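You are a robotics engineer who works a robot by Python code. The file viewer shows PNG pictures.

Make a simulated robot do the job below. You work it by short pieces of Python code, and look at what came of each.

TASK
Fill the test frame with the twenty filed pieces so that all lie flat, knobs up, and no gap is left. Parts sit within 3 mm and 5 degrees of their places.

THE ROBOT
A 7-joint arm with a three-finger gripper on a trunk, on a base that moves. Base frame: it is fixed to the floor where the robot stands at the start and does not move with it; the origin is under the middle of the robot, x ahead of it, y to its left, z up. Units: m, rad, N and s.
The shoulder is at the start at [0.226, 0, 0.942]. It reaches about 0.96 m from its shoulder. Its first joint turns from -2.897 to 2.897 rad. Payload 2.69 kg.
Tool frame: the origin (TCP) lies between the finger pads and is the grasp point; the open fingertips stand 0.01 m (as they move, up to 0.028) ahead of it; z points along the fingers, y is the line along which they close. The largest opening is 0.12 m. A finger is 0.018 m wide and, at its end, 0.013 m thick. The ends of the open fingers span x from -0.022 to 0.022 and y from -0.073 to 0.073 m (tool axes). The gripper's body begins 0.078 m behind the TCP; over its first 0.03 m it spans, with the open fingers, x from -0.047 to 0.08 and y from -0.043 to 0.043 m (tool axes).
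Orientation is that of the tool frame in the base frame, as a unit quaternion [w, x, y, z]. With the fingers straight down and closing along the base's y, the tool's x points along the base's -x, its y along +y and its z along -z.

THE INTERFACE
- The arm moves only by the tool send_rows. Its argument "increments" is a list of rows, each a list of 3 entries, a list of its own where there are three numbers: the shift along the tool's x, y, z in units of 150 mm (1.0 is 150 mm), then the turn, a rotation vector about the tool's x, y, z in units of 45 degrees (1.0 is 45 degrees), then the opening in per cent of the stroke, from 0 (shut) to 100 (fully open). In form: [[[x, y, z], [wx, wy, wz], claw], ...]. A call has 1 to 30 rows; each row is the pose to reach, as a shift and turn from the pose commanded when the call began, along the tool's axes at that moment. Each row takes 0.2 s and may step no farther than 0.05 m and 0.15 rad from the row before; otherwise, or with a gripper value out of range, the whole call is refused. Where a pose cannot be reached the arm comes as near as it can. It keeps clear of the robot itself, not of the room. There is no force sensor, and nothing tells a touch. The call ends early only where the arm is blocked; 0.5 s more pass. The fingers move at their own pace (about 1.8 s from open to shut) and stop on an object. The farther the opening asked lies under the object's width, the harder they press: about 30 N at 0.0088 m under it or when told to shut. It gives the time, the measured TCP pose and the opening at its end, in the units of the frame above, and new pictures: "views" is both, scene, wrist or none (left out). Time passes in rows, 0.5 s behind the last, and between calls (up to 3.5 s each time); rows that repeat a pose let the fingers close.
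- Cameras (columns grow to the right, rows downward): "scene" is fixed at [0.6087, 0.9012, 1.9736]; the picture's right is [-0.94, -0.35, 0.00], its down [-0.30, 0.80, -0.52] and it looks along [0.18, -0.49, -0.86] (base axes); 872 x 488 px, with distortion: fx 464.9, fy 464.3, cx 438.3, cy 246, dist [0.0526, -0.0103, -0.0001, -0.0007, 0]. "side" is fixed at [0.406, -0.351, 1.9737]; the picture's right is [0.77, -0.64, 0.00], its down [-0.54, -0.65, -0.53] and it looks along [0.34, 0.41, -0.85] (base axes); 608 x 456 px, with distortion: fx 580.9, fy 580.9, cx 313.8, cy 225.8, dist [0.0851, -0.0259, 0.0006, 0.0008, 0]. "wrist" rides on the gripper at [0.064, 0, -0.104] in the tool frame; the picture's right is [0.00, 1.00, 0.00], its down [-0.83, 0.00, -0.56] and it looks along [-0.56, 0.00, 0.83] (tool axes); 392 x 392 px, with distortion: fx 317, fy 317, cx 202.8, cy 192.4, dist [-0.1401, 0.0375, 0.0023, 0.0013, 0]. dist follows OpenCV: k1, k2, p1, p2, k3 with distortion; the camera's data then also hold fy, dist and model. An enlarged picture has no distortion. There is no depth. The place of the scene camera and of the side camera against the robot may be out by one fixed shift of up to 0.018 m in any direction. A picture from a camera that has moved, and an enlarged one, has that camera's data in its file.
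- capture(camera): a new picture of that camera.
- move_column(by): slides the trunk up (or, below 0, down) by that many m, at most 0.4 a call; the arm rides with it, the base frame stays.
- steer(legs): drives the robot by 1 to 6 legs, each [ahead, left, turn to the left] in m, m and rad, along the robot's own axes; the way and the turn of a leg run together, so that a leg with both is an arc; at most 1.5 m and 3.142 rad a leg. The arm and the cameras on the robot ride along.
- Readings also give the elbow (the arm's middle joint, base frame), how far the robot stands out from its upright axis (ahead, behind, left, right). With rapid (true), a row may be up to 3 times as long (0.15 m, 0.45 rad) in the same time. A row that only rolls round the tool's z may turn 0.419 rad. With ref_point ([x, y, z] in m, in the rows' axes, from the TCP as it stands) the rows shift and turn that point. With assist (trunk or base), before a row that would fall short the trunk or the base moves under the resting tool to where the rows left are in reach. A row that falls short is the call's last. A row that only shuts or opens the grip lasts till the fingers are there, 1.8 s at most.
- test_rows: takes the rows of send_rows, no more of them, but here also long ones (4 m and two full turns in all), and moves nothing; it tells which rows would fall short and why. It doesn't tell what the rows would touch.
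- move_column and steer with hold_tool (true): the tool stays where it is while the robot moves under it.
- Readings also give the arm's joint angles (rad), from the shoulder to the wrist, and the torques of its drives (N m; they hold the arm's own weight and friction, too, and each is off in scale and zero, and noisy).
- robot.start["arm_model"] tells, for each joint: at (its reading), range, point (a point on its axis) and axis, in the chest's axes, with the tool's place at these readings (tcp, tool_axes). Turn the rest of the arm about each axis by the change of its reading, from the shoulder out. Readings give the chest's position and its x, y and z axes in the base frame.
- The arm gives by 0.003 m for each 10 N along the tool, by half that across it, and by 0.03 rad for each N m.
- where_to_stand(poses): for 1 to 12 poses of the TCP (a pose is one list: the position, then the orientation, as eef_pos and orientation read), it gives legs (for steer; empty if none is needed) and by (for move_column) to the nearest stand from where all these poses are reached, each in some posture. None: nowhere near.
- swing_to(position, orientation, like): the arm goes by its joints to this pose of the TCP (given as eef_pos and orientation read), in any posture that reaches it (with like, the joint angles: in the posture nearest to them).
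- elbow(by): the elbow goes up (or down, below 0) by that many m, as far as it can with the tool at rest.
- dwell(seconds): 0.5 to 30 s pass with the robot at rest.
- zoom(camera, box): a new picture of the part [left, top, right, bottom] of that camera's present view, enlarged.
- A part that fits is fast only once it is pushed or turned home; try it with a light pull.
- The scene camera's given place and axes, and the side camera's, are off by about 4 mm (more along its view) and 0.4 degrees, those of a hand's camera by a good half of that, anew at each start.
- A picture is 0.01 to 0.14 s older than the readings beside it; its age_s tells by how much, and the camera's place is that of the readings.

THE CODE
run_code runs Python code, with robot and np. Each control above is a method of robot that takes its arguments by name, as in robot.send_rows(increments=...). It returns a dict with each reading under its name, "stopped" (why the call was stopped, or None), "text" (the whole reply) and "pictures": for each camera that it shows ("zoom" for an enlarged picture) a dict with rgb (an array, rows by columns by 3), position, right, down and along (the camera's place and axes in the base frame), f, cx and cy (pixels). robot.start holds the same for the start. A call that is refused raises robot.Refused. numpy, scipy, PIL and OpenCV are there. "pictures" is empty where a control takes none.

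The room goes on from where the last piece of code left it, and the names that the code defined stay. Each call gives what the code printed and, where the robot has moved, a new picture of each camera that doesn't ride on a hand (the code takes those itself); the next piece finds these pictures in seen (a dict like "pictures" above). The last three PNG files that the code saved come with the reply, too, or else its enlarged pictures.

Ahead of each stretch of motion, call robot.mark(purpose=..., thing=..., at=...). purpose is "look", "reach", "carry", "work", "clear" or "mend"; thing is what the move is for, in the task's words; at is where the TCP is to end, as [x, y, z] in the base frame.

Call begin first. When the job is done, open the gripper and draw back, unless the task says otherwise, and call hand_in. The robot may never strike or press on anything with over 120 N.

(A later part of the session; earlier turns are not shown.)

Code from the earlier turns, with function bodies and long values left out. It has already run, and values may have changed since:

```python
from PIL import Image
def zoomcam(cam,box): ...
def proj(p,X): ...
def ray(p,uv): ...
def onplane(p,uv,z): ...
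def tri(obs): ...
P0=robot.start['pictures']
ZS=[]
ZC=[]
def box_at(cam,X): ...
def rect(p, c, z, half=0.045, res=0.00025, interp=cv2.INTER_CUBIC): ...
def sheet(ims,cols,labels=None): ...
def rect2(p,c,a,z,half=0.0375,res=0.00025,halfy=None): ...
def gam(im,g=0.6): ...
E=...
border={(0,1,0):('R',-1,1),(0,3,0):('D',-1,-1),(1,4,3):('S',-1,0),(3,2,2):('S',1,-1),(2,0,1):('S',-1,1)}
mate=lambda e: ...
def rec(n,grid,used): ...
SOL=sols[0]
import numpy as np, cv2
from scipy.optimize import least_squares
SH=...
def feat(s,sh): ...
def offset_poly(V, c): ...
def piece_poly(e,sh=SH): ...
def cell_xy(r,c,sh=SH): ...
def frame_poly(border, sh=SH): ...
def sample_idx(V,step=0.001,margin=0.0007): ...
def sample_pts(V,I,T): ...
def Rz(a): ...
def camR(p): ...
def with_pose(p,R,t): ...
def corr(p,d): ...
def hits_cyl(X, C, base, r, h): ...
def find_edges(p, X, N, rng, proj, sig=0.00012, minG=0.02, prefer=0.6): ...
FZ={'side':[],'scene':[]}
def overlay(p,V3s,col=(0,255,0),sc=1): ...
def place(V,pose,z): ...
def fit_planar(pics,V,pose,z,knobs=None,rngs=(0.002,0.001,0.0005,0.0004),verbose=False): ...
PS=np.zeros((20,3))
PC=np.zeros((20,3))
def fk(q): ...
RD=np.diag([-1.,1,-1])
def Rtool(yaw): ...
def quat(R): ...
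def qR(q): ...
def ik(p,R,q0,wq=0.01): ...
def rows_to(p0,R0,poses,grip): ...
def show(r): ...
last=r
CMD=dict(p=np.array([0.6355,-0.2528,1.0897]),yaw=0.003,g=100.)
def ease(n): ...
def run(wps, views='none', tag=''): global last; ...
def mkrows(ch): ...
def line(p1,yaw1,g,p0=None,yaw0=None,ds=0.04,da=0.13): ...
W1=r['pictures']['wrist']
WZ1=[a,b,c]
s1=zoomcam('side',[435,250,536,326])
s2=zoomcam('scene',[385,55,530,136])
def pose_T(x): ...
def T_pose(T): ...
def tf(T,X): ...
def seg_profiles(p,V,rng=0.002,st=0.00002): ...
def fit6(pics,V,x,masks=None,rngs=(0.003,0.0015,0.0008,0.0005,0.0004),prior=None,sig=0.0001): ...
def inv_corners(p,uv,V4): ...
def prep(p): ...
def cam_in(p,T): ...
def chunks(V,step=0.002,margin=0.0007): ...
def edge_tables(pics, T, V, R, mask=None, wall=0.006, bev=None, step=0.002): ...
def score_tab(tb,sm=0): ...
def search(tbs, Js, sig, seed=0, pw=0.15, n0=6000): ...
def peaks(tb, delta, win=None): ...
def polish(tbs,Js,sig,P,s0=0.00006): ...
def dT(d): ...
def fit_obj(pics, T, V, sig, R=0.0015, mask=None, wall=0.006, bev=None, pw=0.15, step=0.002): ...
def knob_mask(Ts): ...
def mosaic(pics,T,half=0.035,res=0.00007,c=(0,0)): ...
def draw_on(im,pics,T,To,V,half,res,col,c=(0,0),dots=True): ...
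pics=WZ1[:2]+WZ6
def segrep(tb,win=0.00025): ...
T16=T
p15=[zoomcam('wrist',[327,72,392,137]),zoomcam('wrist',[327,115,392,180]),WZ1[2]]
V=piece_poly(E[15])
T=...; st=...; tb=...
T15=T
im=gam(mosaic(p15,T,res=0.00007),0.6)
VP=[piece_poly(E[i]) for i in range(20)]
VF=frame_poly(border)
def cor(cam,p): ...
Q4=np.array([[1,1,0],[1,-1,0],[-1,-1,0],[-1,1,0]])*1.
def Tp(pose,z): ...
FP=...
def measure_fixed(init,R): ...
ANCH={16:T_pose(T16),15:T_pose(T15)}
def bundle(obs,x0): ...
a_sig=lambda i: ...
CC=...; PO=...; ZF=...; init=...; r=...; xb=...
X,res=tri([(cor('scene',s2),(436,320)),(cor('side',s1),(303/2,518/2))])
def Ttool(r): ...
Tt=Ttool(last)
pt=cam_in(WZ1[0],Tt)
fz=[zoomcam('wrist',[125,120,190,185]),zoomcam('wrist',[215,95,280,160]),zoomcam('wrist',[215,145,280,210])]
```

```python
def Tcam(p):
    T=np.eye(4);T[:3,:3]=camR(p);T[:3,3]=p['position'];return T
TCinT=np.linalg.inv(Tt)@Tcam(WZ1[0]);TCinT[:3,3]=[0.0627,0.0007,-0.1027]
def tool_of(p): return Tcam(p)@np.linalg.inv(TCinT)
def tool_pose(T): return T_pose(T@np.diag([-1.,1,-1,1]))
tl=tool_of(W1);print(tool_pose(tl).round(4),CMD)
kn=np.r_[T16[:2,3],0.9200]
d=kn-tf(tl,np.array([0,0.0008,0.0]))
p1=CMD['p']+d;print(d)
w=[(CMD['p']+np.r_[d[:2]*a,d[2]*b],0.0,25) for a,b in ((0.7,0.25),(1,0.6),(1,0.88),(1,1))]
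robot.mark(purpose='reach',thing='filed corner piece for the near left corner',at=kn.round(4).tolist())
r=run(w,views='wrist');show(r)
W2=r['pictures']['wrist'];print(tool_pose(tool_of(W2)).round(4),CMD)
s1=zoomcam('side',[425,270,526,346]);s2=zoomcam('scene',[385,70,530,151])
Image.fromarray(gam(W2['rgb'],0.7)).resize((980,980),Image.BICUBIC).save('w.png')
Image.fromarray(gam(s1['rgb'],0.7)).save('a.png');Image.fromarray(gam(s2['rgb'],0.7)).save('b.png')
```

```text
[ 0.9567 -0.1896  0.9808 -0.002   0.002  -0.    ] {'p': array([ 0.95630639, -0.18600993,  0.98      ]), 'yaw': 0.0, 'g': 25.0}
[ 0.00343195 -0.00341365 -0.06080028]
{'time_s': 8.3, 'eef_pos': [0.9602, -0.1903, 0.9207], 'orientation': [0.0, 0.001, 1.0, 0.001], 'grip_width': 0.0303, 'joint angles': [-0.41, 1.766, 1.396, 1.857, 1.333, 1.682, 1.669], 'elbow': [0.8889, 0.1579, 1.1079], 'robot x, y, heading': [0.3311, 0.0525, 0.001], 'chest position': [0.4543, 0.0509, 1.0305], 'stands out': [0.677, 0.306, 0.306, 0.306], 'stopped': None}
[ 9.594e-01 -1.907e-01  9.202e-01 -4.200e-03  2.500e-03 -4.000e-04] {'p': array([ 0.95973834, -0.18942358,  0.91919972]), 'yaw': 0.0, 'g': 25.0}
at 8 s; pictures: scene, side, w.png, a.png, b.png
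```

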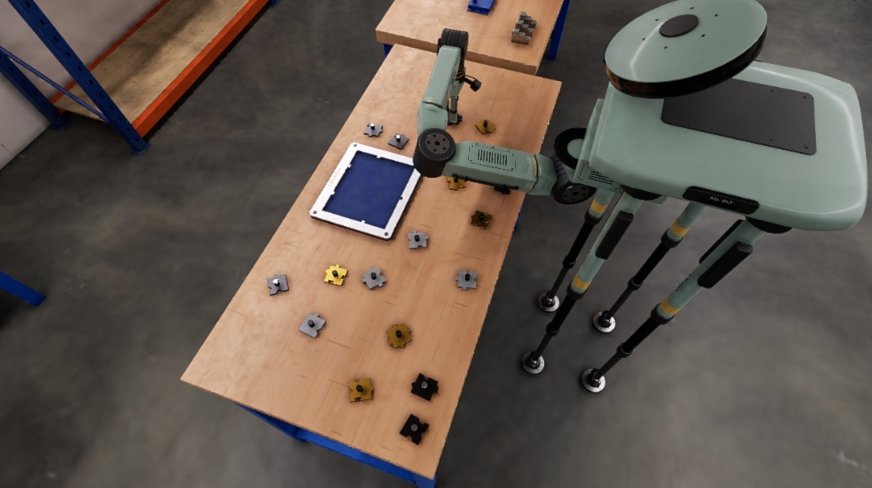

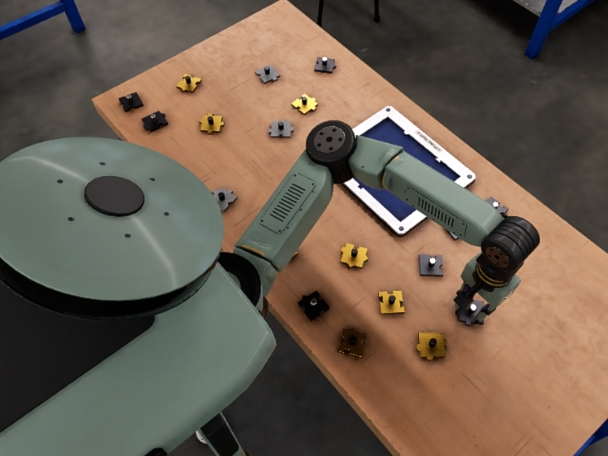

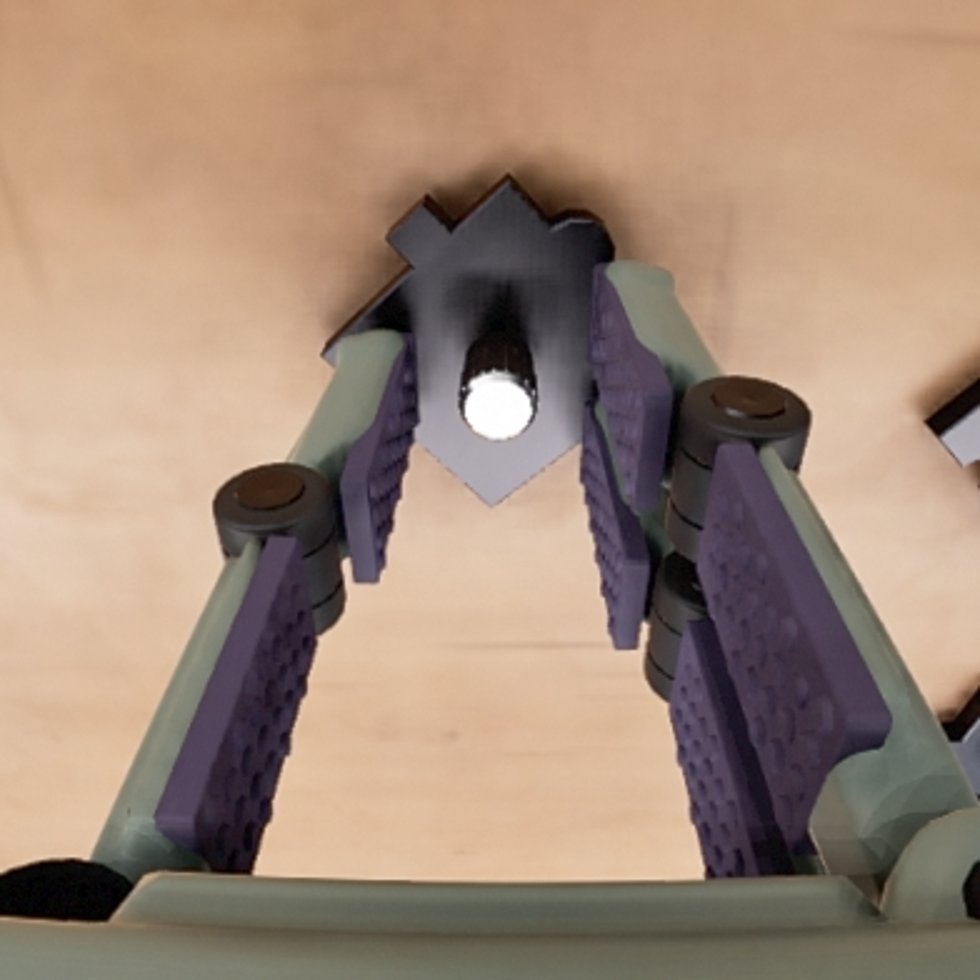

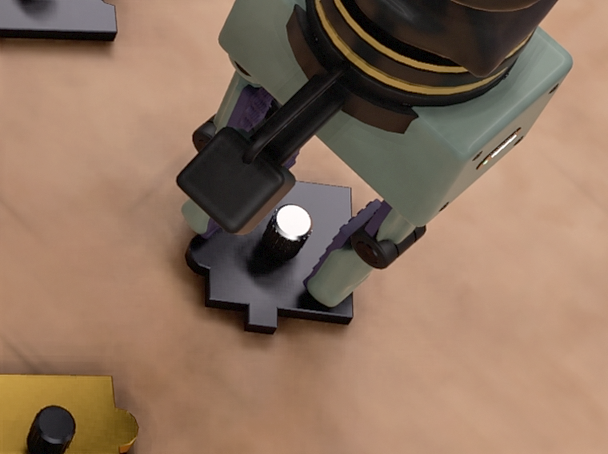

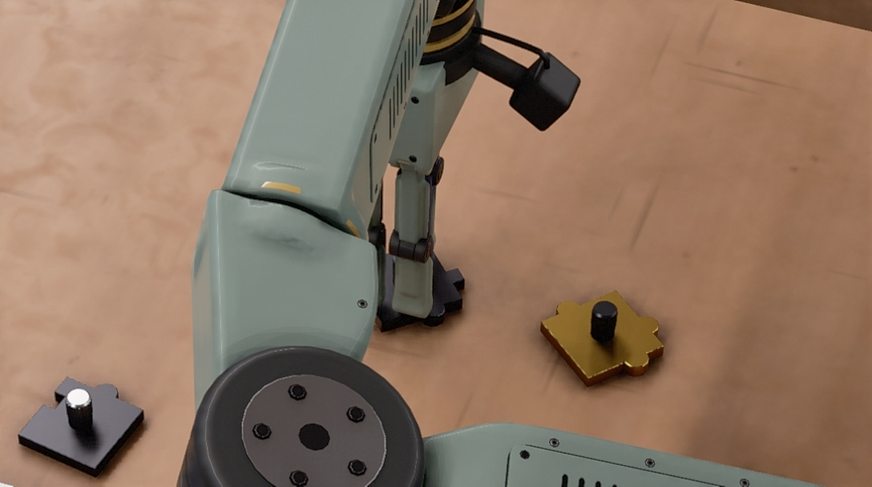

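```python
def polymask(polys,sc=2.5):
    M=np.zeros((980,980),np.uint8)
    for P in polys: cv2.fillPoly(M,[np.array(P,np.int32)],1)
    return cv2.dilate(M,np.ones((9,9),np.uint8))
FM={25:polymask([[(335,338),(372,326),(418,330),(424,420),(384,585),(348,620),(320,640),(260,875),(0,980),(0,860),(90,855),(218,560),(210,505),(240,468),(288,458)],
 [(588,262),(612,256),(672,266),(680,300),(722,372),(790,385),(815,425),(805,470),(980,790),(980,980),(700,980),(700,870),(668,705),(642,660),(610,650),(576,490),(578,398),(586,392)],[(0,865),(980,865),(980,980),(0,980)]])}
WN={k:W1[k] for k in ('f','fy','cx','cy','dist')}
def native_uv(p,X):
    q=dict(WN);q.update({k:p[k] for k in ('position','right','down','along')});return proj(q,X)
def finger_ok(p,X,key):
    uv=np.round((native_uv(p,X)+0.5)*2.5-0.5).astype(int)
    ins=(uv>=0).all(1)&(uv<980).all(1);uv=np.clip(uv,0,979)
    return ins&(FM[key][uv[:,1],uv[:,0]]==0)
def wmask(Ts,key):
    km=knob_mask(Ts)
    return lambda X,N,p: km(X,N,p)&finger_ok(p,X,key)
def wzooms(boxes): return [zoomcam('wrist',b) for b in boxes]
pics=wzooms([[120,62,205,147],[185,62,270,147],[160,140,245,225]])
T=T16
for R_ in (0.003,0.001):
    T,Cv,st,tb=fit_obj(pics,T,VP[16],[.002,.002,.002,.004,.004,.02],R=R_,mask=wmask([T],25),wall=0.007)
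    print(T_pose(T).round(5),np.sqrt(np.diag(Cv)).round(5),st)
print(T_pose(T16).round(5));T16b=T
print('in tool',(np.linalg.inv(tool_of(W2))@T)[:3,3])
X,res=tri([(cor('scene',s2),(429,314)),(cor('side',s1),(184,213))]);print(X,res)
```

```text
[ 9.6029e-01 -1.9130e-01  8.8856e-01  7.3547e-01 -1.8100e-03 -3.0000e-05] [5.00e-05 6.00e-05 1.80e-04 3.08e-03 3.31e-03 1.05e-03] (0.020428309001742924, 103, 53)
[ 9.6031e-01 -1.9130e-01  8.8851e-01  7.3539e-01 -1.2900e-03 -9.5000e-04] [5.00e-05 6.00e-05 1.80e-04 3.05e-03 3.23e-03 1.04e-03] (0.019422261135674784, 105, 54)
[ 9.6013e-01 -1.9223e-01  8.8881e-01  7.3790e-01 -2.5300e-03  8.6000e-04]
in tool [-0.0008704  -0.00066948  0.0317111 ]
[ 0.93796527 -0.16584765  0.8973064 ] [np.float64(0.0007735162152621235), np.float64(0.0007735162152624266)]
at 8 s; pictures: 093_zoom.png, 094_zoom.png, 095_zoom.png
```

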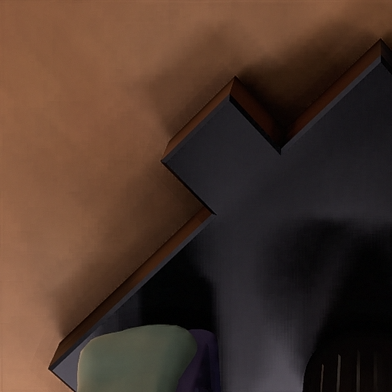

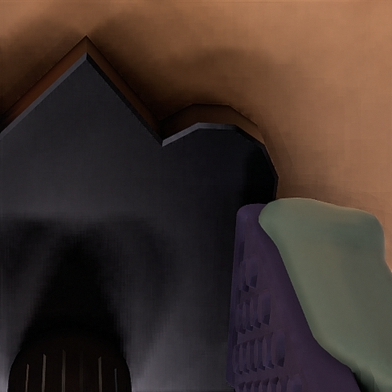

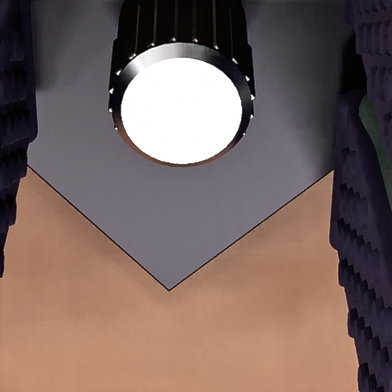

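```python
r=run([(CMD['p'],CMD['yaw'],0)],views='wrist');show(r)
W3=r['pictures']['wrist'];print(tool_pose(tool_of(W3)).round(4),CMD)
s1=zoomcam('side',[425,270,526,346])
Image.fromarray(gam(W3['rgb'],0.7)).resize((980,980),Image.BICUBIC).save('w.png')
Image.fromarray(gam(s1['rgb'],0.7)).save('a.png')
z=zoomcam('wrist',[120,60,290,230]);Image.fromarray(gam(z['rgb'],0.6)).resize((980,980),Image.BICUBIC).save('b.png')
```

```text
{'time_s': 9.7, 'eef_pos': [0.9602, -0.1902, 0.9207], 'orientation': [0.0, 0.001, 1.0, 0.001], 'grip_width': 0.012, 'joint angles': [-0.41, 1.766, 1.395, 1.857, 1.333, 1.682, 1.669], 'elbow': [0.8889, 0.1579, 1.1079], 'robot x, y, heading': [0.3311, 0.0525, 0.001], 'chest position': [0.4543, 0.0509, 1.0305], 'stands out': [0.677, 0.306, 0.306, 0.306], 'stopped': None}
[ 9.594e-01 -1.907e-01  9.202e-01 -4.600e-03  2.100e-03 -5.000e-04] {'p': array([ 0.95973834, -0.18942358,  0.91919972]), 'yaw': 0.0, 'g': 0.0}
at 10 s; pictures: scene, side, w.png, a.png, b.png
```

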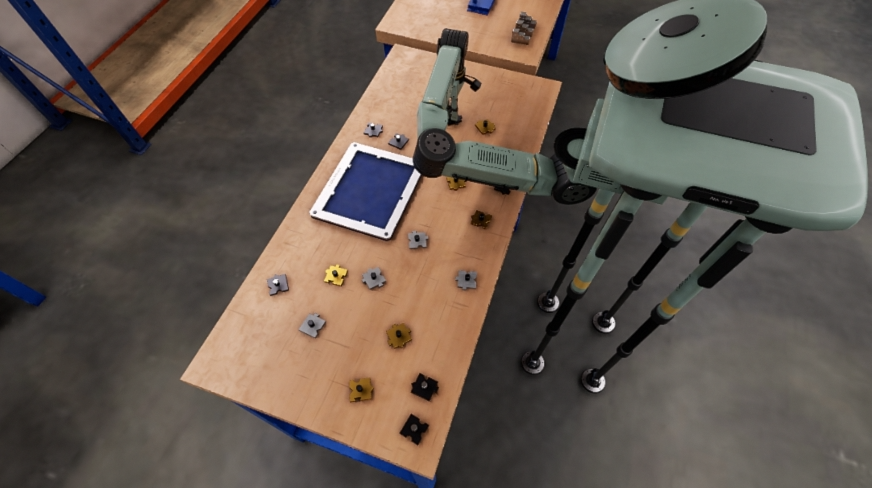

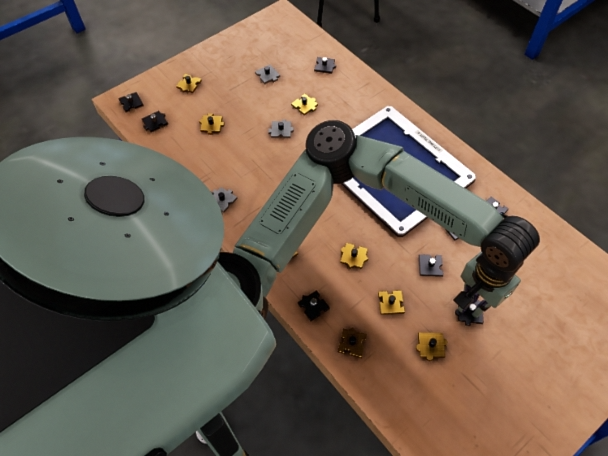

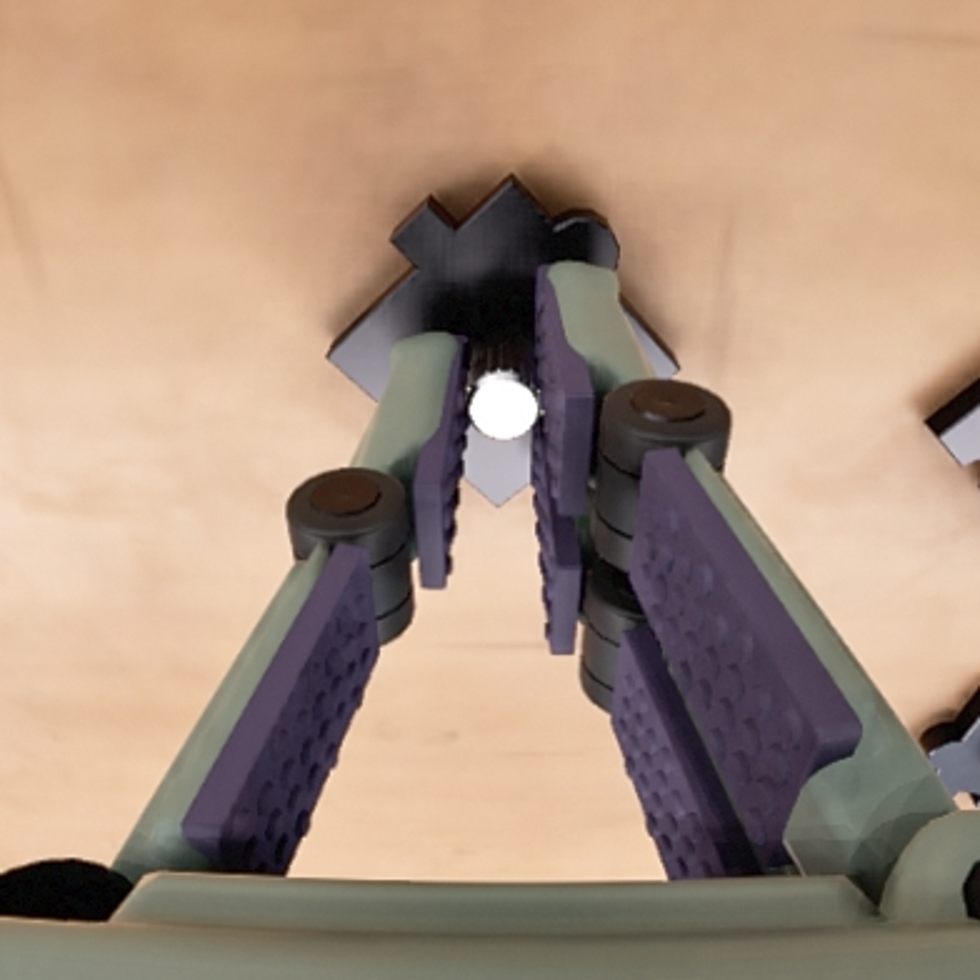

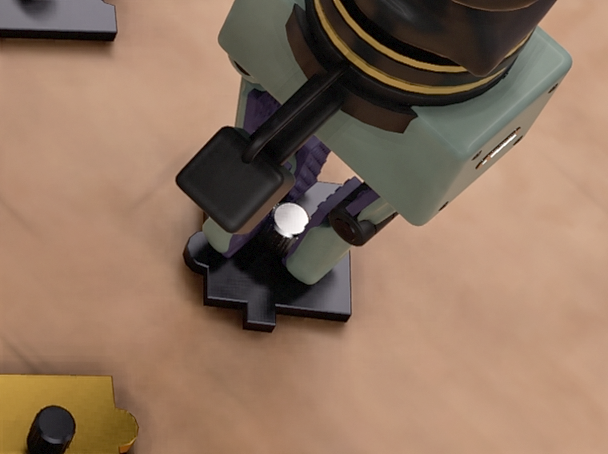

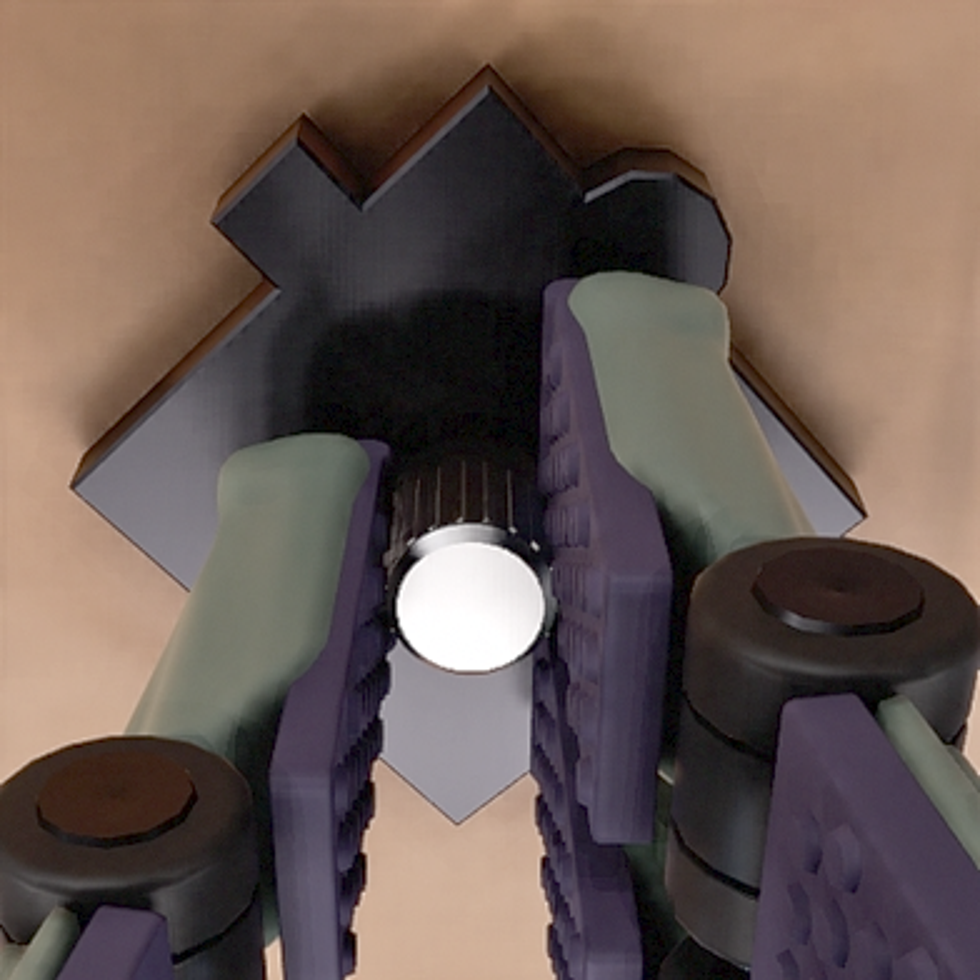

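```python
FM[0]=polymask([[(388,345),(400,335),(440,330),(470,335),(472,440),(448,590),(418,590),(412,630),(382,650),(290,878),(0,980),(0,860),(108,865),(292,555),(284,505),(310,472),(350,462),(385,390)],
 [(533,264),(560,258),(615,266),(622,300),(652,378),(710,385),(734,420),(728,470),(915,810),(980,810),(980,980),(665,980),(665,880),(608,715),(578,680),(578,658),(546,658),(528,480)],[(0,865),(980,865),(980,980),(0,980)]])
HB=[[118,58,208,148],[195,58,285,148],[115,120,205,210],[195,120,285,210]]
pics=wzooms(HB)
T=T16b
for R_ in (0.003,0.001):
    T,Cv,st,tb=fit_obj(pics,T,VP[16],[.002,.002,.001,.006,.006,.03],R=R_,mask=wmask([T],0),wall=0.007)
    print(T_pose(T).round(5),np.sqrt(np.diag(Cv)).round(5),st)
HAND=np.linalg.inv(tool_of(W3))@T;print(HAND.round(4))
CMD['yaw']=-0.003;CMD['p']=np.array([0.9597,-0.1912,0.9201])
TF=Tp(PO[20],ZF)
CELL={v[0]:(k[0],k[1],v[1]) for k,v in SOL.items()}
def Tcell(i):
    r,c,k=CELL[i];return pose_T(np.r_[cell_xy(r,c),0,k*np.pi/2,0,0])
def wrap(a): return (a+np.pi)%(2*np.pi)-np.pi
def ramp(n,up=(0.15,0.5,0.85),dn=(0.8,0.45,0.15)):
    v=np.ones(n)
    for j,a in enumerate(up):
        if j<n: v[j]=min(v[j],a)
    for j,a in enumerate(dn[::-1]):
        if j<n: v[n-1-j]=min(v[n-1-j],a)
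    return v
def arc(p1,yaw1,ztop,g0,g1=None,ds=0.043,da=0.145,rise=(0.3,0.72,0.95),fall=(0.06,0.25,0.55,0.85,1.0),via=None):
    # up, over and down in one flowing path; the last 3 rows go straight down
    p0=CMD['p'];y0=CMD['yaw'];p1=np.array(p1,float);g1=g0 if g1 is None else g1
    ctl=(p0[:2]+p1[:2])/2 if via is None else np.array(via)
    tt=np.linspace(0,1,200)[:,None];cur=(1-tt)**2*p0[:2]+2*tt*(1-tt)*ctl+tt**2*p1[:2]
    sl=np.r_[0,np.cumsum(np.linalg.norm(np.diff(cur,axis=0),axis=1))]
    n=5
    while True:
        v=ramp(n);v/=v.sum()
        if v.max()*sl[-1]<=ds and v.max()*abs(yaw1-y0)<=da: break
        n+=1
    u=np.r_[0,np.cumsum(v),1,1,1];N=len(u);z=np.full(N,ztop,float)
    for j,a in enumerate(rise): z[j]=p0[2]+(ztop-p0[2])*a
    for j,a in enumerate(fall): z[N-len(fall)+j]=ztop+(p1[2]-ztop)*a
    return [(np.r_[np.interp(u[j]*sl[-1],sl,cur[:,0]),np.interp(u[j]*sl[-1],sl,cur[:,1]),z[j]],y0+(yaw1-y0)*u[j],g0 if j<3 else g1) for j in range(N)]
def tool_for(Tpiece,HAND,near):
    # upright tool pose that puts the held piece at Tpiece
    a=T_pose(Tpiece)[3];Hw=RD@HAND[:3,:3];b=np.arctan2(Hw[1,0],Hw[0,0])
    yaw=near+wrap(a-b-near)
    return Tpiece[:3,3]-Rtool(yaw)@HAND[:3,3],yaw
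p1,y1=tool_for(TF@Tcell(16),HAND,2.4);p1=p1+[0,0,0.013];print(p1,y1)
w=arc(p1,y1,0.972,0);print(len(w),robot.test_rows(increments=mkrows(w))['text'])
robot.mark(purpose='carry',thing='filed corner piece to the near left corner of the test frame',at=(p1-[0,0,0.013]).round(4).tolist())
r=run(w,views='wrist');show(r)
W4=r['pictures']['wrist'];print(tool_pose(tool_of(W4)).round(4),CMD)
Image.fromarray(gam(W4['rgb'],0.7)).resize((980,980),Image.BICUBIC).save('w.png')
```

```text
[ 0.96028 -0.19034  0.88858  0.74616 -0.00312  0.00105] [4.00e-05 5.00e-05 1.80e-04 3.97e-03 2.85e-03 1.05e-03] (0.021731503612424787, 106, 56)
[ 0.96027 -0.19035  0.8886   0.74633 -0.00338  0.00217] [4.00e-05 5.00e-05 1.80e-04 3.97e-03 2.78e-03 1.03e-03] (0.02307539376075833, 114, 58)
[[-7.311e-01  6.823e-01 -2.600e-03 -8.000e-04]
 [ 6.823e-01  7.311e-01  5.500e-03  3.000e-04]
 [ 5.700e-03  2.300e-03 -1.000e+00  3.160e-02]
 [ 0.000e+00  0.000e+00  0.000e+00  1.000e+00]]
[1.01698986 0.26121843 0.94130492] 2.3972124189092177
24 every row is in reach
{'time_s': 14.8, 'eef_pos': [1.0165, 0.2617, 0.9406], 'orientation': [0.002, 0.932, -0.362, -0.002], 'grip_width': 0.012, 'joint angles': [-1.312, 1.862, 1.454, 1.698, 1.262, 1.648, 0.332], 'elbow': [0.675, 0.3745, 1.1405], 'robot x, y, heading': [0.3311, 0.0525, 0.001], 'chest position': [0.4544, 0.0509, 1.0305], 'stands out': [0.761, 0.306, 0.395, 0.306], 'stopped': None}
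[ 1.0177  0.2637  0.9427  2.3972 -0.0046  0.0052] {'p': array([1.01698986, 0.26121843, 0.94130492]), 'yaw': 2.3972124189092177, 'g': 0.0}
at 15 s; pictures: scene, side, w.png
```

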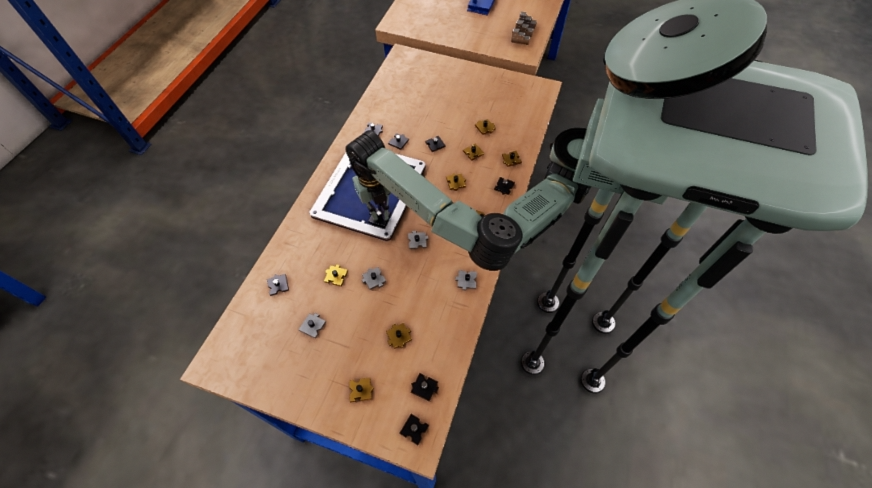

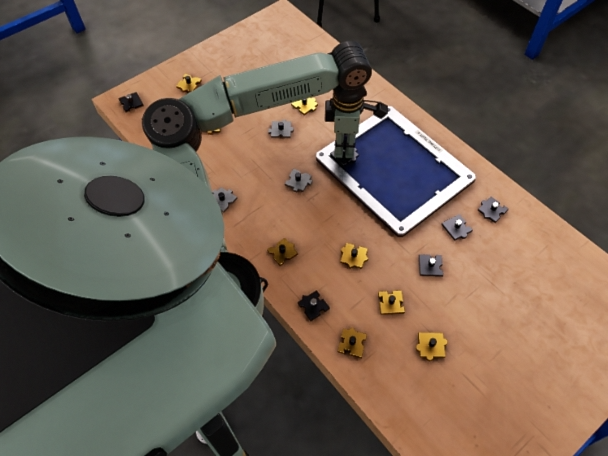

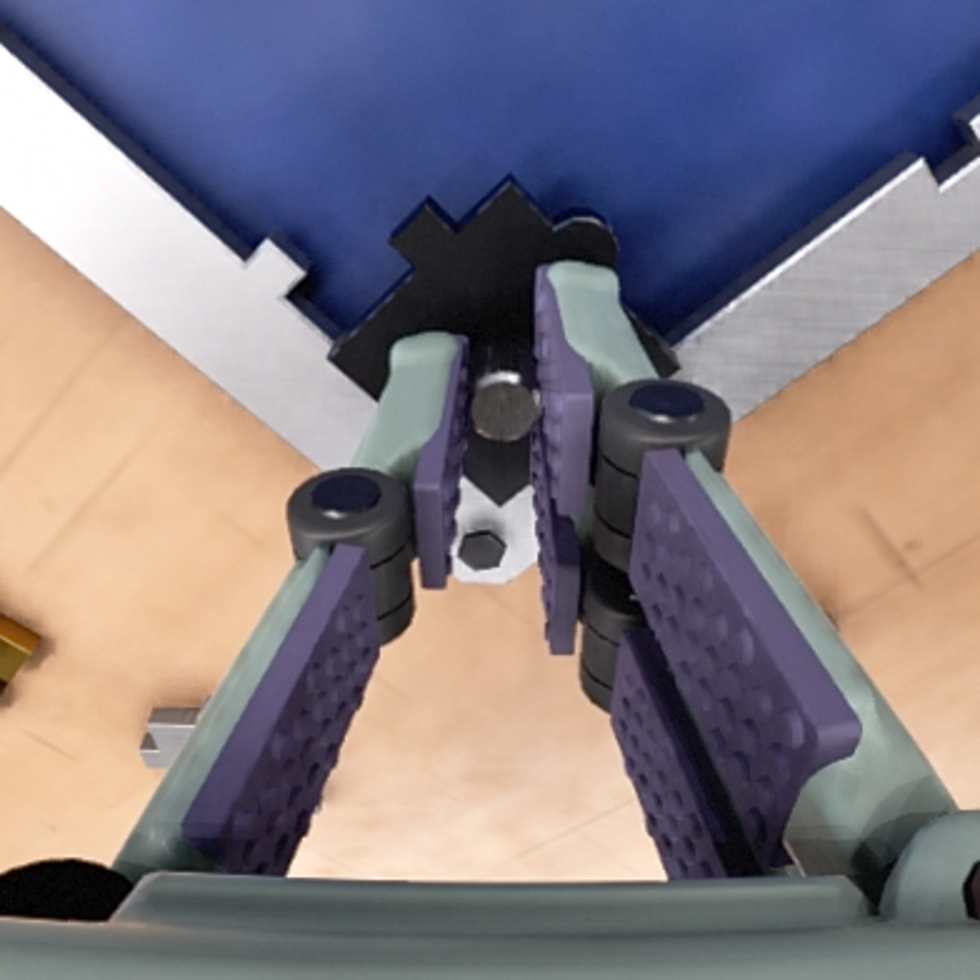

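```python
def in_poly(V,pts,grow):
    Vc=(V*1000).astype(np.float32).reshape(-1,1,2)
    return np.array([cv2.pointPolygonTest(Vc,(float(a*1000),float(b*1000)),True)>-grow*1000 for a,b in pts])
def prism_ok(X,p,T,V,grow=0.0018):
    Ti=np.linalg.inv(T);Y=tf(Ti,X);C=tf(Ti,p['position']);ok=np.ones(len(X),bool)
    for z in (0,-0.0035,-0.007):
        H=Y+(C-Y)*((z-Y[:,2])/(C[2]-Y[:,2]))[:,None]
        near=(np.abs(H[:,:2]).max(1)<0.036)&(Y[:,2]<z)
        if near.any(): ok[near]&=~in_poly(V,H[near,:2],grow)
    return ok
WB=[[0,0,135,135],[128,0,263,135],[257,0,392,135],[0,125,135,260],[257,125,392,260],[160,175,240,255]]
pics=wzooms(HB+WB)
Th=tool_of(W4)@HAND
for R_ in (0.0015,0.0008):
    Th,Cv,st,tb=fit_obj(pics,Th,VP[16],[.0005,.0005,.0005,.01,.01,.02],R=R_,mask=wmask([Th],0),wall=0.007)
    print(T_pose(Th).round(5),np.sqrt(np.diag(Cv)).round(5),st)
print('hand change',T_pose(np.linalg.inv(tool_of(W4)@HAND)@Th).round(5))
m0=wmask([Th],0);Tf=TF
for R_ in (0.005,0.002,0.0008):
    Tf,Cv,st,tb=fit_obj(pics,Tf,VF,[.003,.003,.002,.005,.005,.008],R=R_,mask=lambda X,N,p:m0(X,N,p)&prism_ok(X,p,Th,VP[16]),wall=0.007)
    print(T_pose(Tf).round(5),np.sqrt(np.diag(Cv)).round(5),st)
segrep(tb)
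print('rel',T_pose(np.linalg.inv(Tf@Tcell(16))@Th).round(5))
Tc=Tf@pose_T(np.r_[cell_xy(3,0),0,0,0,0])
im=gam(mosaic(pics,Tc,half=0.09,res=0.00012,c=(0.03,-0.03)),0.7)
draw_on(im,pics,Tc,Tf,VF,0.09,0.00012,(255,0,0),c=(0.03,-0.03));draw_on(im,pics,Tc,Th,VP[16],0.09,0.00012,(0,255,0),c=(0.03,-0.03))
Image.fromarray(im).save('a.png')
```

```text
[ 1.01670e+00  2.63940e-01  9.11030e-01 -3.12336e+00 -4.84000e-03
  1.77000e-03] [4.00e-05 5.00e-05 1.90e-04 4.68e-03 3.73e-03 1.14e-03] (0.016981948724750805, 97, 58)
[ 1.01670e+00  2.63940e-01  9.11040e-01 -3.12316e+00 -5.51000e-03
  1.73000e-03] [4.00e-05 5.00e-05 1.70e-04 3.96e-03 3.59e-03 1.12e-03] (0.017406085852436096, 100, 59)
hand change [ 9.000e-05 -1.000e-05 -7.000e-05  1.198e-02  3.190e-03 -2.180e-03]
[1.08777e+00 1.70620e-01 8.97190e-01 3.03000e-03 5.40000e-04 3.30000e-04] [0.00012 0.00017 0.00026 0.00334 0.00339 0.00131] (0.04216285010120825, 135, 77)
[1.08779e+00 1.70580e-01 8.97230e-01 2.64000e-03 5.80000e-04 3.20000e-04] [0.00013 0.00017 0.00023 0.00326 0.00326 0.00128] (0.045425616813139266, 144, 78)
[1.0878e+00 1.7058e-01 8.9724e-01 2.6700e-03 5.4000e-04 3.4000e-04] [0.00013 0.00017 0.00023 0.00324 0.0032  0.00124] (0.04636555831344815, 147, 80)
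   5 1 0.34 [(-0.003, 0.46), (-0.116, 0.96)]
   6 4 0.54 [(0.075, 1.0), (-0.051, 1.0)]
   7 3 -0.27 [(-0.915, 0.0), (-0.004, 1.0)]
   8 28 0.49 [(0.074, 0.67), (-0.035, 1.0)]
   9 6 0.47 [(0.079, 0.31), (-0.014, 1.0)]
   10 3 -0.07 [(-0.089, 1.0), (-0.1, 0.38)]
   11 4 0.42 [(0.039, 0.99), (-0.019, 1.0)]
   12 3 0.01 [(-0.052, 1.0), (0.002, 1.0)]
   13 28 0.47 [(0.04, 1.0), (-0.063, 1.0)]
rel [-0.00115  0.00244  0.01373  0.01576  0.00605 -0.00141]
at 15 s; pictures: a.png
```

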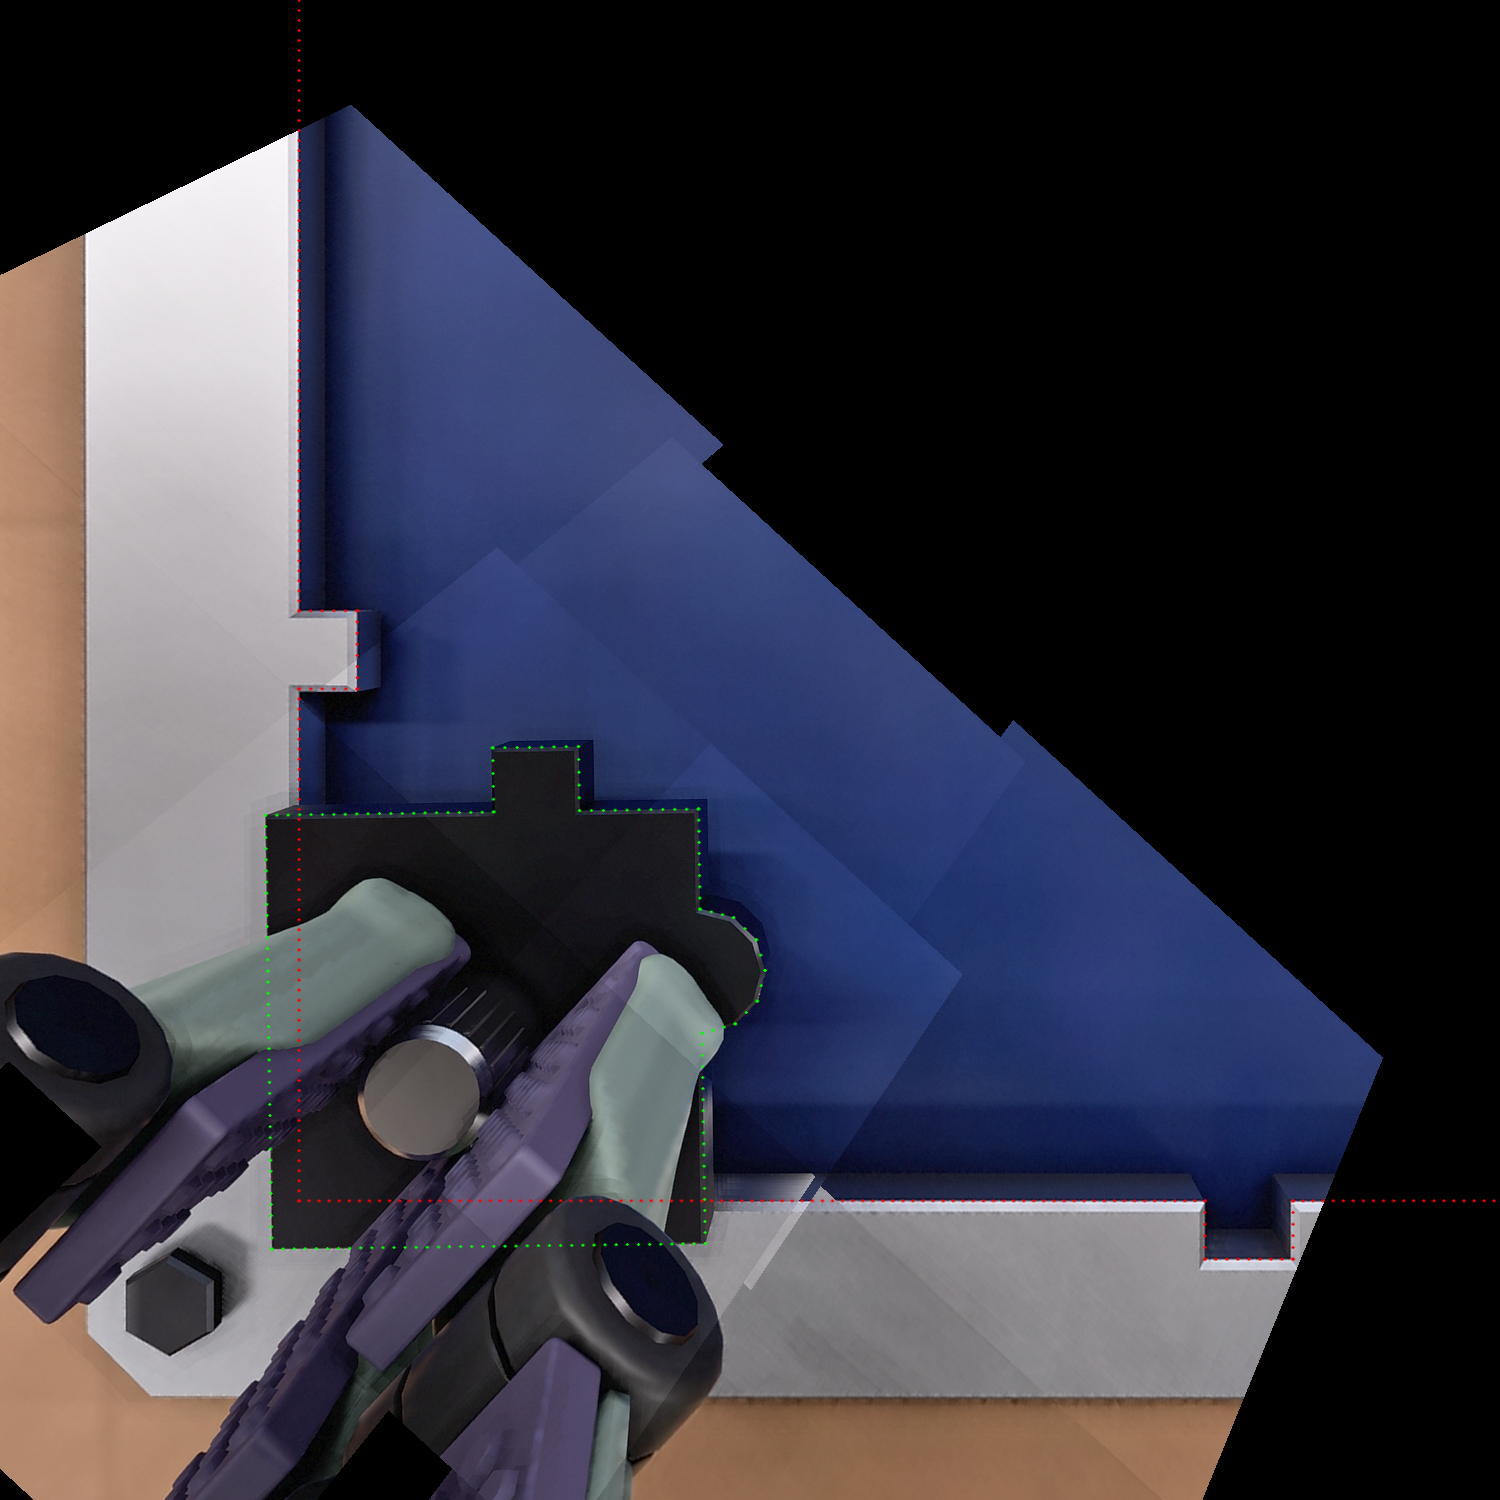

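```python
for bv in (0.0007,0.0008,0.0009):
    Tg=Tf@dT(np.array([0,0,bv-0.0004,0,0,0]))
    for R_ in (0.0015,0.0008):
        Tg,Cv,st,tb=fit_obj(pics,Tg,VF,[.001,.001,.001,.005,.005,.008],R=R_,mask=lambda X,N,p:m0(X,N,p)&prism_ok(X,p,Th,VP[16]),wall=0.007,bev=bv)
    print(bv,T_pose(Tg).round(5),np.sqrt(np.diag(Cv)).round(5),st)
    segrep(tb)
    print('rel',T_pose(np.linalg.inv(Tg@Tcell(16))@Th).round(5))
```

```text
0.0007 [ 1.08771e+00  1.70720e-01  8.97540e-01  3.58000e-03 -9.10000e-04
 -8.20000e-04] [0.00012 0.00018 0.00023 0.00325 0.00328 0.00128] (0.027150933722948793, 93, 80)
   5 1 0.34 [(0.014, 1.0), (0.193, 1.0)]
   6 4 0.54 [(-0.244, 1.0), (-0.028, 1.0)]
   7 3 -0.27 [(-0.042, 1.0), (0.06, 1.0)]
   8 28 0.49 [(-0.195, 1.0), (0.014, 1.0)]
   9 6 0.47 [(-0.197, 1.0), (-0.015, 1.0)]
   10 3 -0.08 [(0.01, 1.0), (0.142, 1.0)]
   11 4 0.42 [(-0.191, 1.0), (0.007, 1.0)]
   12 3 0.01 [(0.024, 1.0), (0.191, 1.0)]
   13 28 0.47 [(-0.208, 1.0), (-0.001, 1.0)]
rel [-0.00134  0.00253  0.01364  0.01486  0.00459 -0.00256]
0.0008 [ 1.08772e+00  1.70570e-01  8.97970e-01  2.36000e-03 -4.70000e-04
 -2.66000e-03] [0.00012 0.00016 0.00019 0.00284 0.00297 0.0012 ] (0.02967932852309867, 154, 79)
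   5 1 0.34 [(0.228, 1.0), (-0.125, 0.92)]
   6 4 0.54 [(-0.038, 1.0), (0.021, 1.0)]
   7 3 -0.27 [(-0.026, 1.0), (0.005, 1.0)]
   8 28 0.49 [(-0.029, 1.0), (0.027, 1.0)]
   9 6 0.47 [(-0.004, 1.0), (0.028, 1.0)]
   10 3 -0.08 [(0.229, 1.0), (-0.148, 0.49)]
   11 4 0.42 [(-0.016, 1.0), (0.034, 1.0)]
   12 3 0.01 [(-0.013, 1.0), (0.05, 1.0)]
   13 27 0.47 [(-0.032, 1.0), (0.024, 1.0)]
rel [-0.00124  0.00246  0.01331  0.01608  0.00503 -0.0044 ]
0.0009 [ 1.08781  0.17057  0.89802  0.00257 -0.00137 -0.00178] [0.00012 0.00016 0.00021 0.00306 0.00315 0.0012 ] (0.04451020932455483, 154, 79)
   5 1 0.34 [(0.037, 0.0), (-0.094, 0.91)]
   6 4 0.54 [(0.041, 1.0), (-0.055, 1.0)]
   7 3 -0.27 [(0.019, 1.0), (-0.025, 1.0)]
   8 28 0.49 [(0.04, 1.0), (-0.056, 1.0)]
   9 6 0.47 [(0.085, 1.0), (-0.033, 1.0)]
   10 3 -0.08 [(-0.033, 0.15), (-0.069, 0.48)]
   11 4 0.42 [(0.064, 1.0), (-0.026, 1.0)]
   12 3 0.01 [(0.011, 1.0), (-0.026, 1.0)]
   13 27 0.47 [(0.039, 1.0), (-0.053, 1.0)]
rel [-0.00115  0.00246  0.01327  0.01587  0.00413 -0.00352]
at 15 s; pictures: none, as the robot has not moved
```

```python
FBEV=0.00084
def relw(Tf,Th,i):
    # held piece against its place, in the frame's axes: x,y,z,yaw,tilt x,tilt y
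    a=T_pose(np.linalg.inv(Tf)@Th);c=T_pose(Tcell(i));a[:2]-=c[:2];a[3]=wrap(a[3]-c[3]);return a
def fmt(a): return 'xyz mm %s yaw %.2f tilt %s deg'%((a[:3]*1e3).round(2),np.degrees(a[3]),np.degrees(a[4:]).round(2))
def measure1(i,W,Tf0):
    global HAND
    pics=wzooms(HB+WB);Th=tool_of(W)@HAND
    for R_ in (0.0015,0.0008):
        Th,Cv,st,tb=fit_obj(pics,Th,VP[i],[.0005,.0005,.0005,.01,.01,.02],R=R_,mask=wmask([Th],0),wall=0.007)
    print('hand change',fmt(T_pose(np.linalg.inv(tool_of(W)@HAND)@Th)),st);HAND=np.linalg.inv(tool_of(W))@Th
    m0=wmask([Th],0);Tf=Tf0
    for R_ in (0.004,0.0015,0.0008):
        Tf,Cv,st,tb=fit_obj(pics,Tf,VF,[.002,.002,.001,.004,.004,.006],R=R_,mask=lambda X,N,p:m0(X,N,p)&prism_ok(X,p,Th,VP[i]),wall=0.007,bev=FBEV)
    print('frame',T_pose(Tf).round(5),st);rel=relw(Tf,Th,i);print('rel',fmt(rel))
    return pics,Tf,Th,rel
rel=np.array([0.0012,-0.00246,0.0133,0.016,0,0])
p1=CMD['p']+[-rel[0],-rel[1],0.0085-rel[2]];y1=CMD['yaw']-rel[3]
r=run([(p1+[0,0,0.0015],y1,0),(p1,y1,0)],views='wrist');show(r)
W5=r['pictures']['wrist'];print(tool_pose(tool_of(W5)).round(4),CMD)
pics,Tf,Th,rel=measure1(16,W5,Tg)
Image.fromarray(gam(W5['rgb'],0.7)).save('w.png')
```

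```text
{'time_s': 15.5, 'eef_pos': [1.0155, 0.2637, 0.9349], 'orientation': [0.001, 0.929, -0.37, -0.002], 'grip_width': 0.012, 'joint angles': [-1.316, 1.855, 1.461, 1.703, 1.271, 1.641, 0.347], 'elbow': [0.6728, 0.3759, 1.1354], 'robot x, y, heading': [0.3311, 0.0525, 0.001], 'chest position': [0.4544, 0.0509, 1.0305], 'stands out': [0.76, 0.306, 0.396, 0.306], 'stopped': None}
[ 1.0172e+00  2.6490e-01  9.3540e-01  2.3843e+00 -2.3000e-03  3.9000e-03] {'p': array([1.01578986, 0.26367843, 0.93650492]), 'yaw': 2.3812124189092176, 'g': 0.0}
hand change xyz mm [ 0.08 -0.   -0.05] yaw 0.69 tilt [ 0.22 -0.1 ] deg (0.018387194037698118, 101, 59)
frame [ 1.0878e+00  1.7017e-01  8.9596e-01  3.8700e-03  3.0000e-04 -3.9800e-03] (0.013368274118522035, 148, 75)
rel xyz mm [ 0.85 -0.65  8.  ] yaw 0.10 tilt [-0.24  0.23] deg
at 16 s; pictures: scene, side, w.png
```

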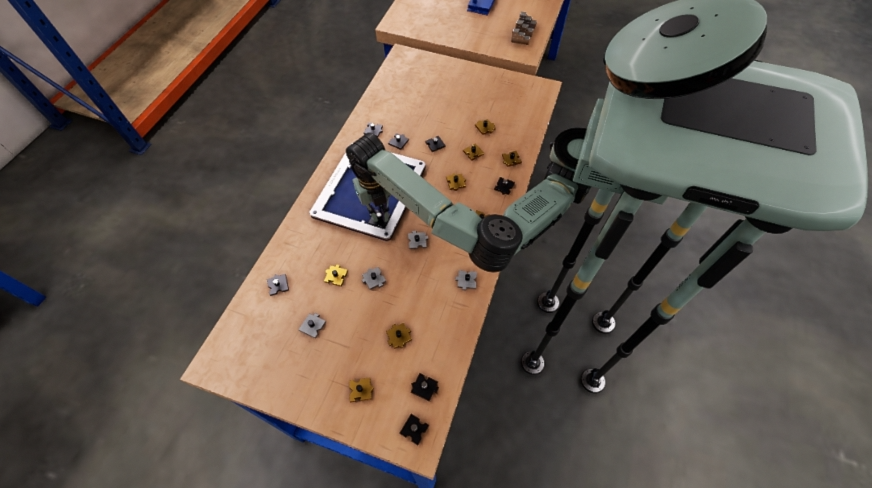

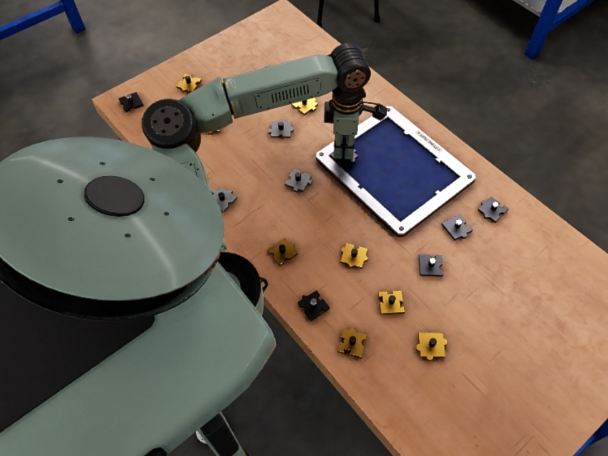

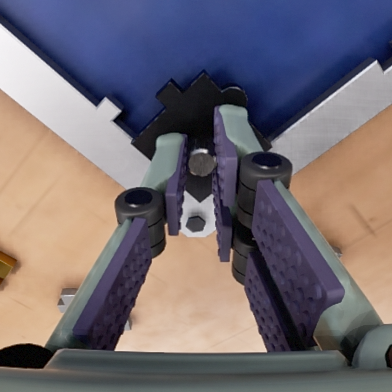

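```python
c=robot.capture(camera='wrist');print(c['text']);Wc=c['pictures']['wrist'];print(tool_pose(tool_of(Wc)).round(4))
pics,Tf,Th,rel=measure1(16,Wc,Tf)
r=robot.dwell(seconds=0.5);show(r)
Wc=robot.capture(camera='wrist')['pictures']['wrist'];print(tool_pose(tool_of(Wc)).round(4))
pics,Tf,Th,rel=measure1(16,Wc,Tf)
Image.fromarray(gam(Wc['rgb'],0.7)).save('w.png')
```

```text
taken
[ 1.0172e+00  2.6490e-01  9.3540e-01  2.3843e+00 -2.3000e-03  3.9000e-03]
hand change xyz mm [-0.01  0.01  0.03] yaw 0.01 tilt [0.04 0.02] deg (0.020902205645081395, 104, 59)
frame [ 1.08777e+00  1.70130e-01  8.95960e-01  3.61000e-03  9.40000e-04
 -4.54000e-03] (0.013577127831440128, 148, 75)
rel xyz mm [ 0.86 -0.63  8.01] yaw 0.12 tilt [-0.31  0.24] deg
{'time_s': 16.0, 'eef_pos': [1.0155, 0.2635, 0.935], 'orientation': [0.001, 0.929, -0.37, -0.002], 'grip_width': 0.012, 'joint angles': [-1.316, 1.855, 1.461, 1.703, 1.271, 1.641, 0.346], 'elbow': [0.6741, 0.3749, 1.1375], 'robot x, y, heading': [0.3311, 0.0525, 0.001], 'chest position': [0.4544, 0.0509, 1.0305], 'stands out': [0.76, 0.306, 0.396, 0.306], 'stopped': None}
[ 1.0172  0.2649  0.9355  2.3843 -0.0027  0.0039]
hand change xyz mm [ 0.   -0.   -0.01] yaw 0.00 tilt [-0.01 -0.01] deg (0.02075936500161827, 103, 59)
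frame [ 1.08772e+00  1.70230e-01  8.95990e-01  3.37000e-03  9.40000e-04
 -4.71000e-03] (0.014094441022596528, 148, 75)
rel xyz mm [ 0.88 -0.8   8.06] yaw 0.14 tilt [-0.32  0.26] deg
at 16 s; pictures: scene, side, w.png
```

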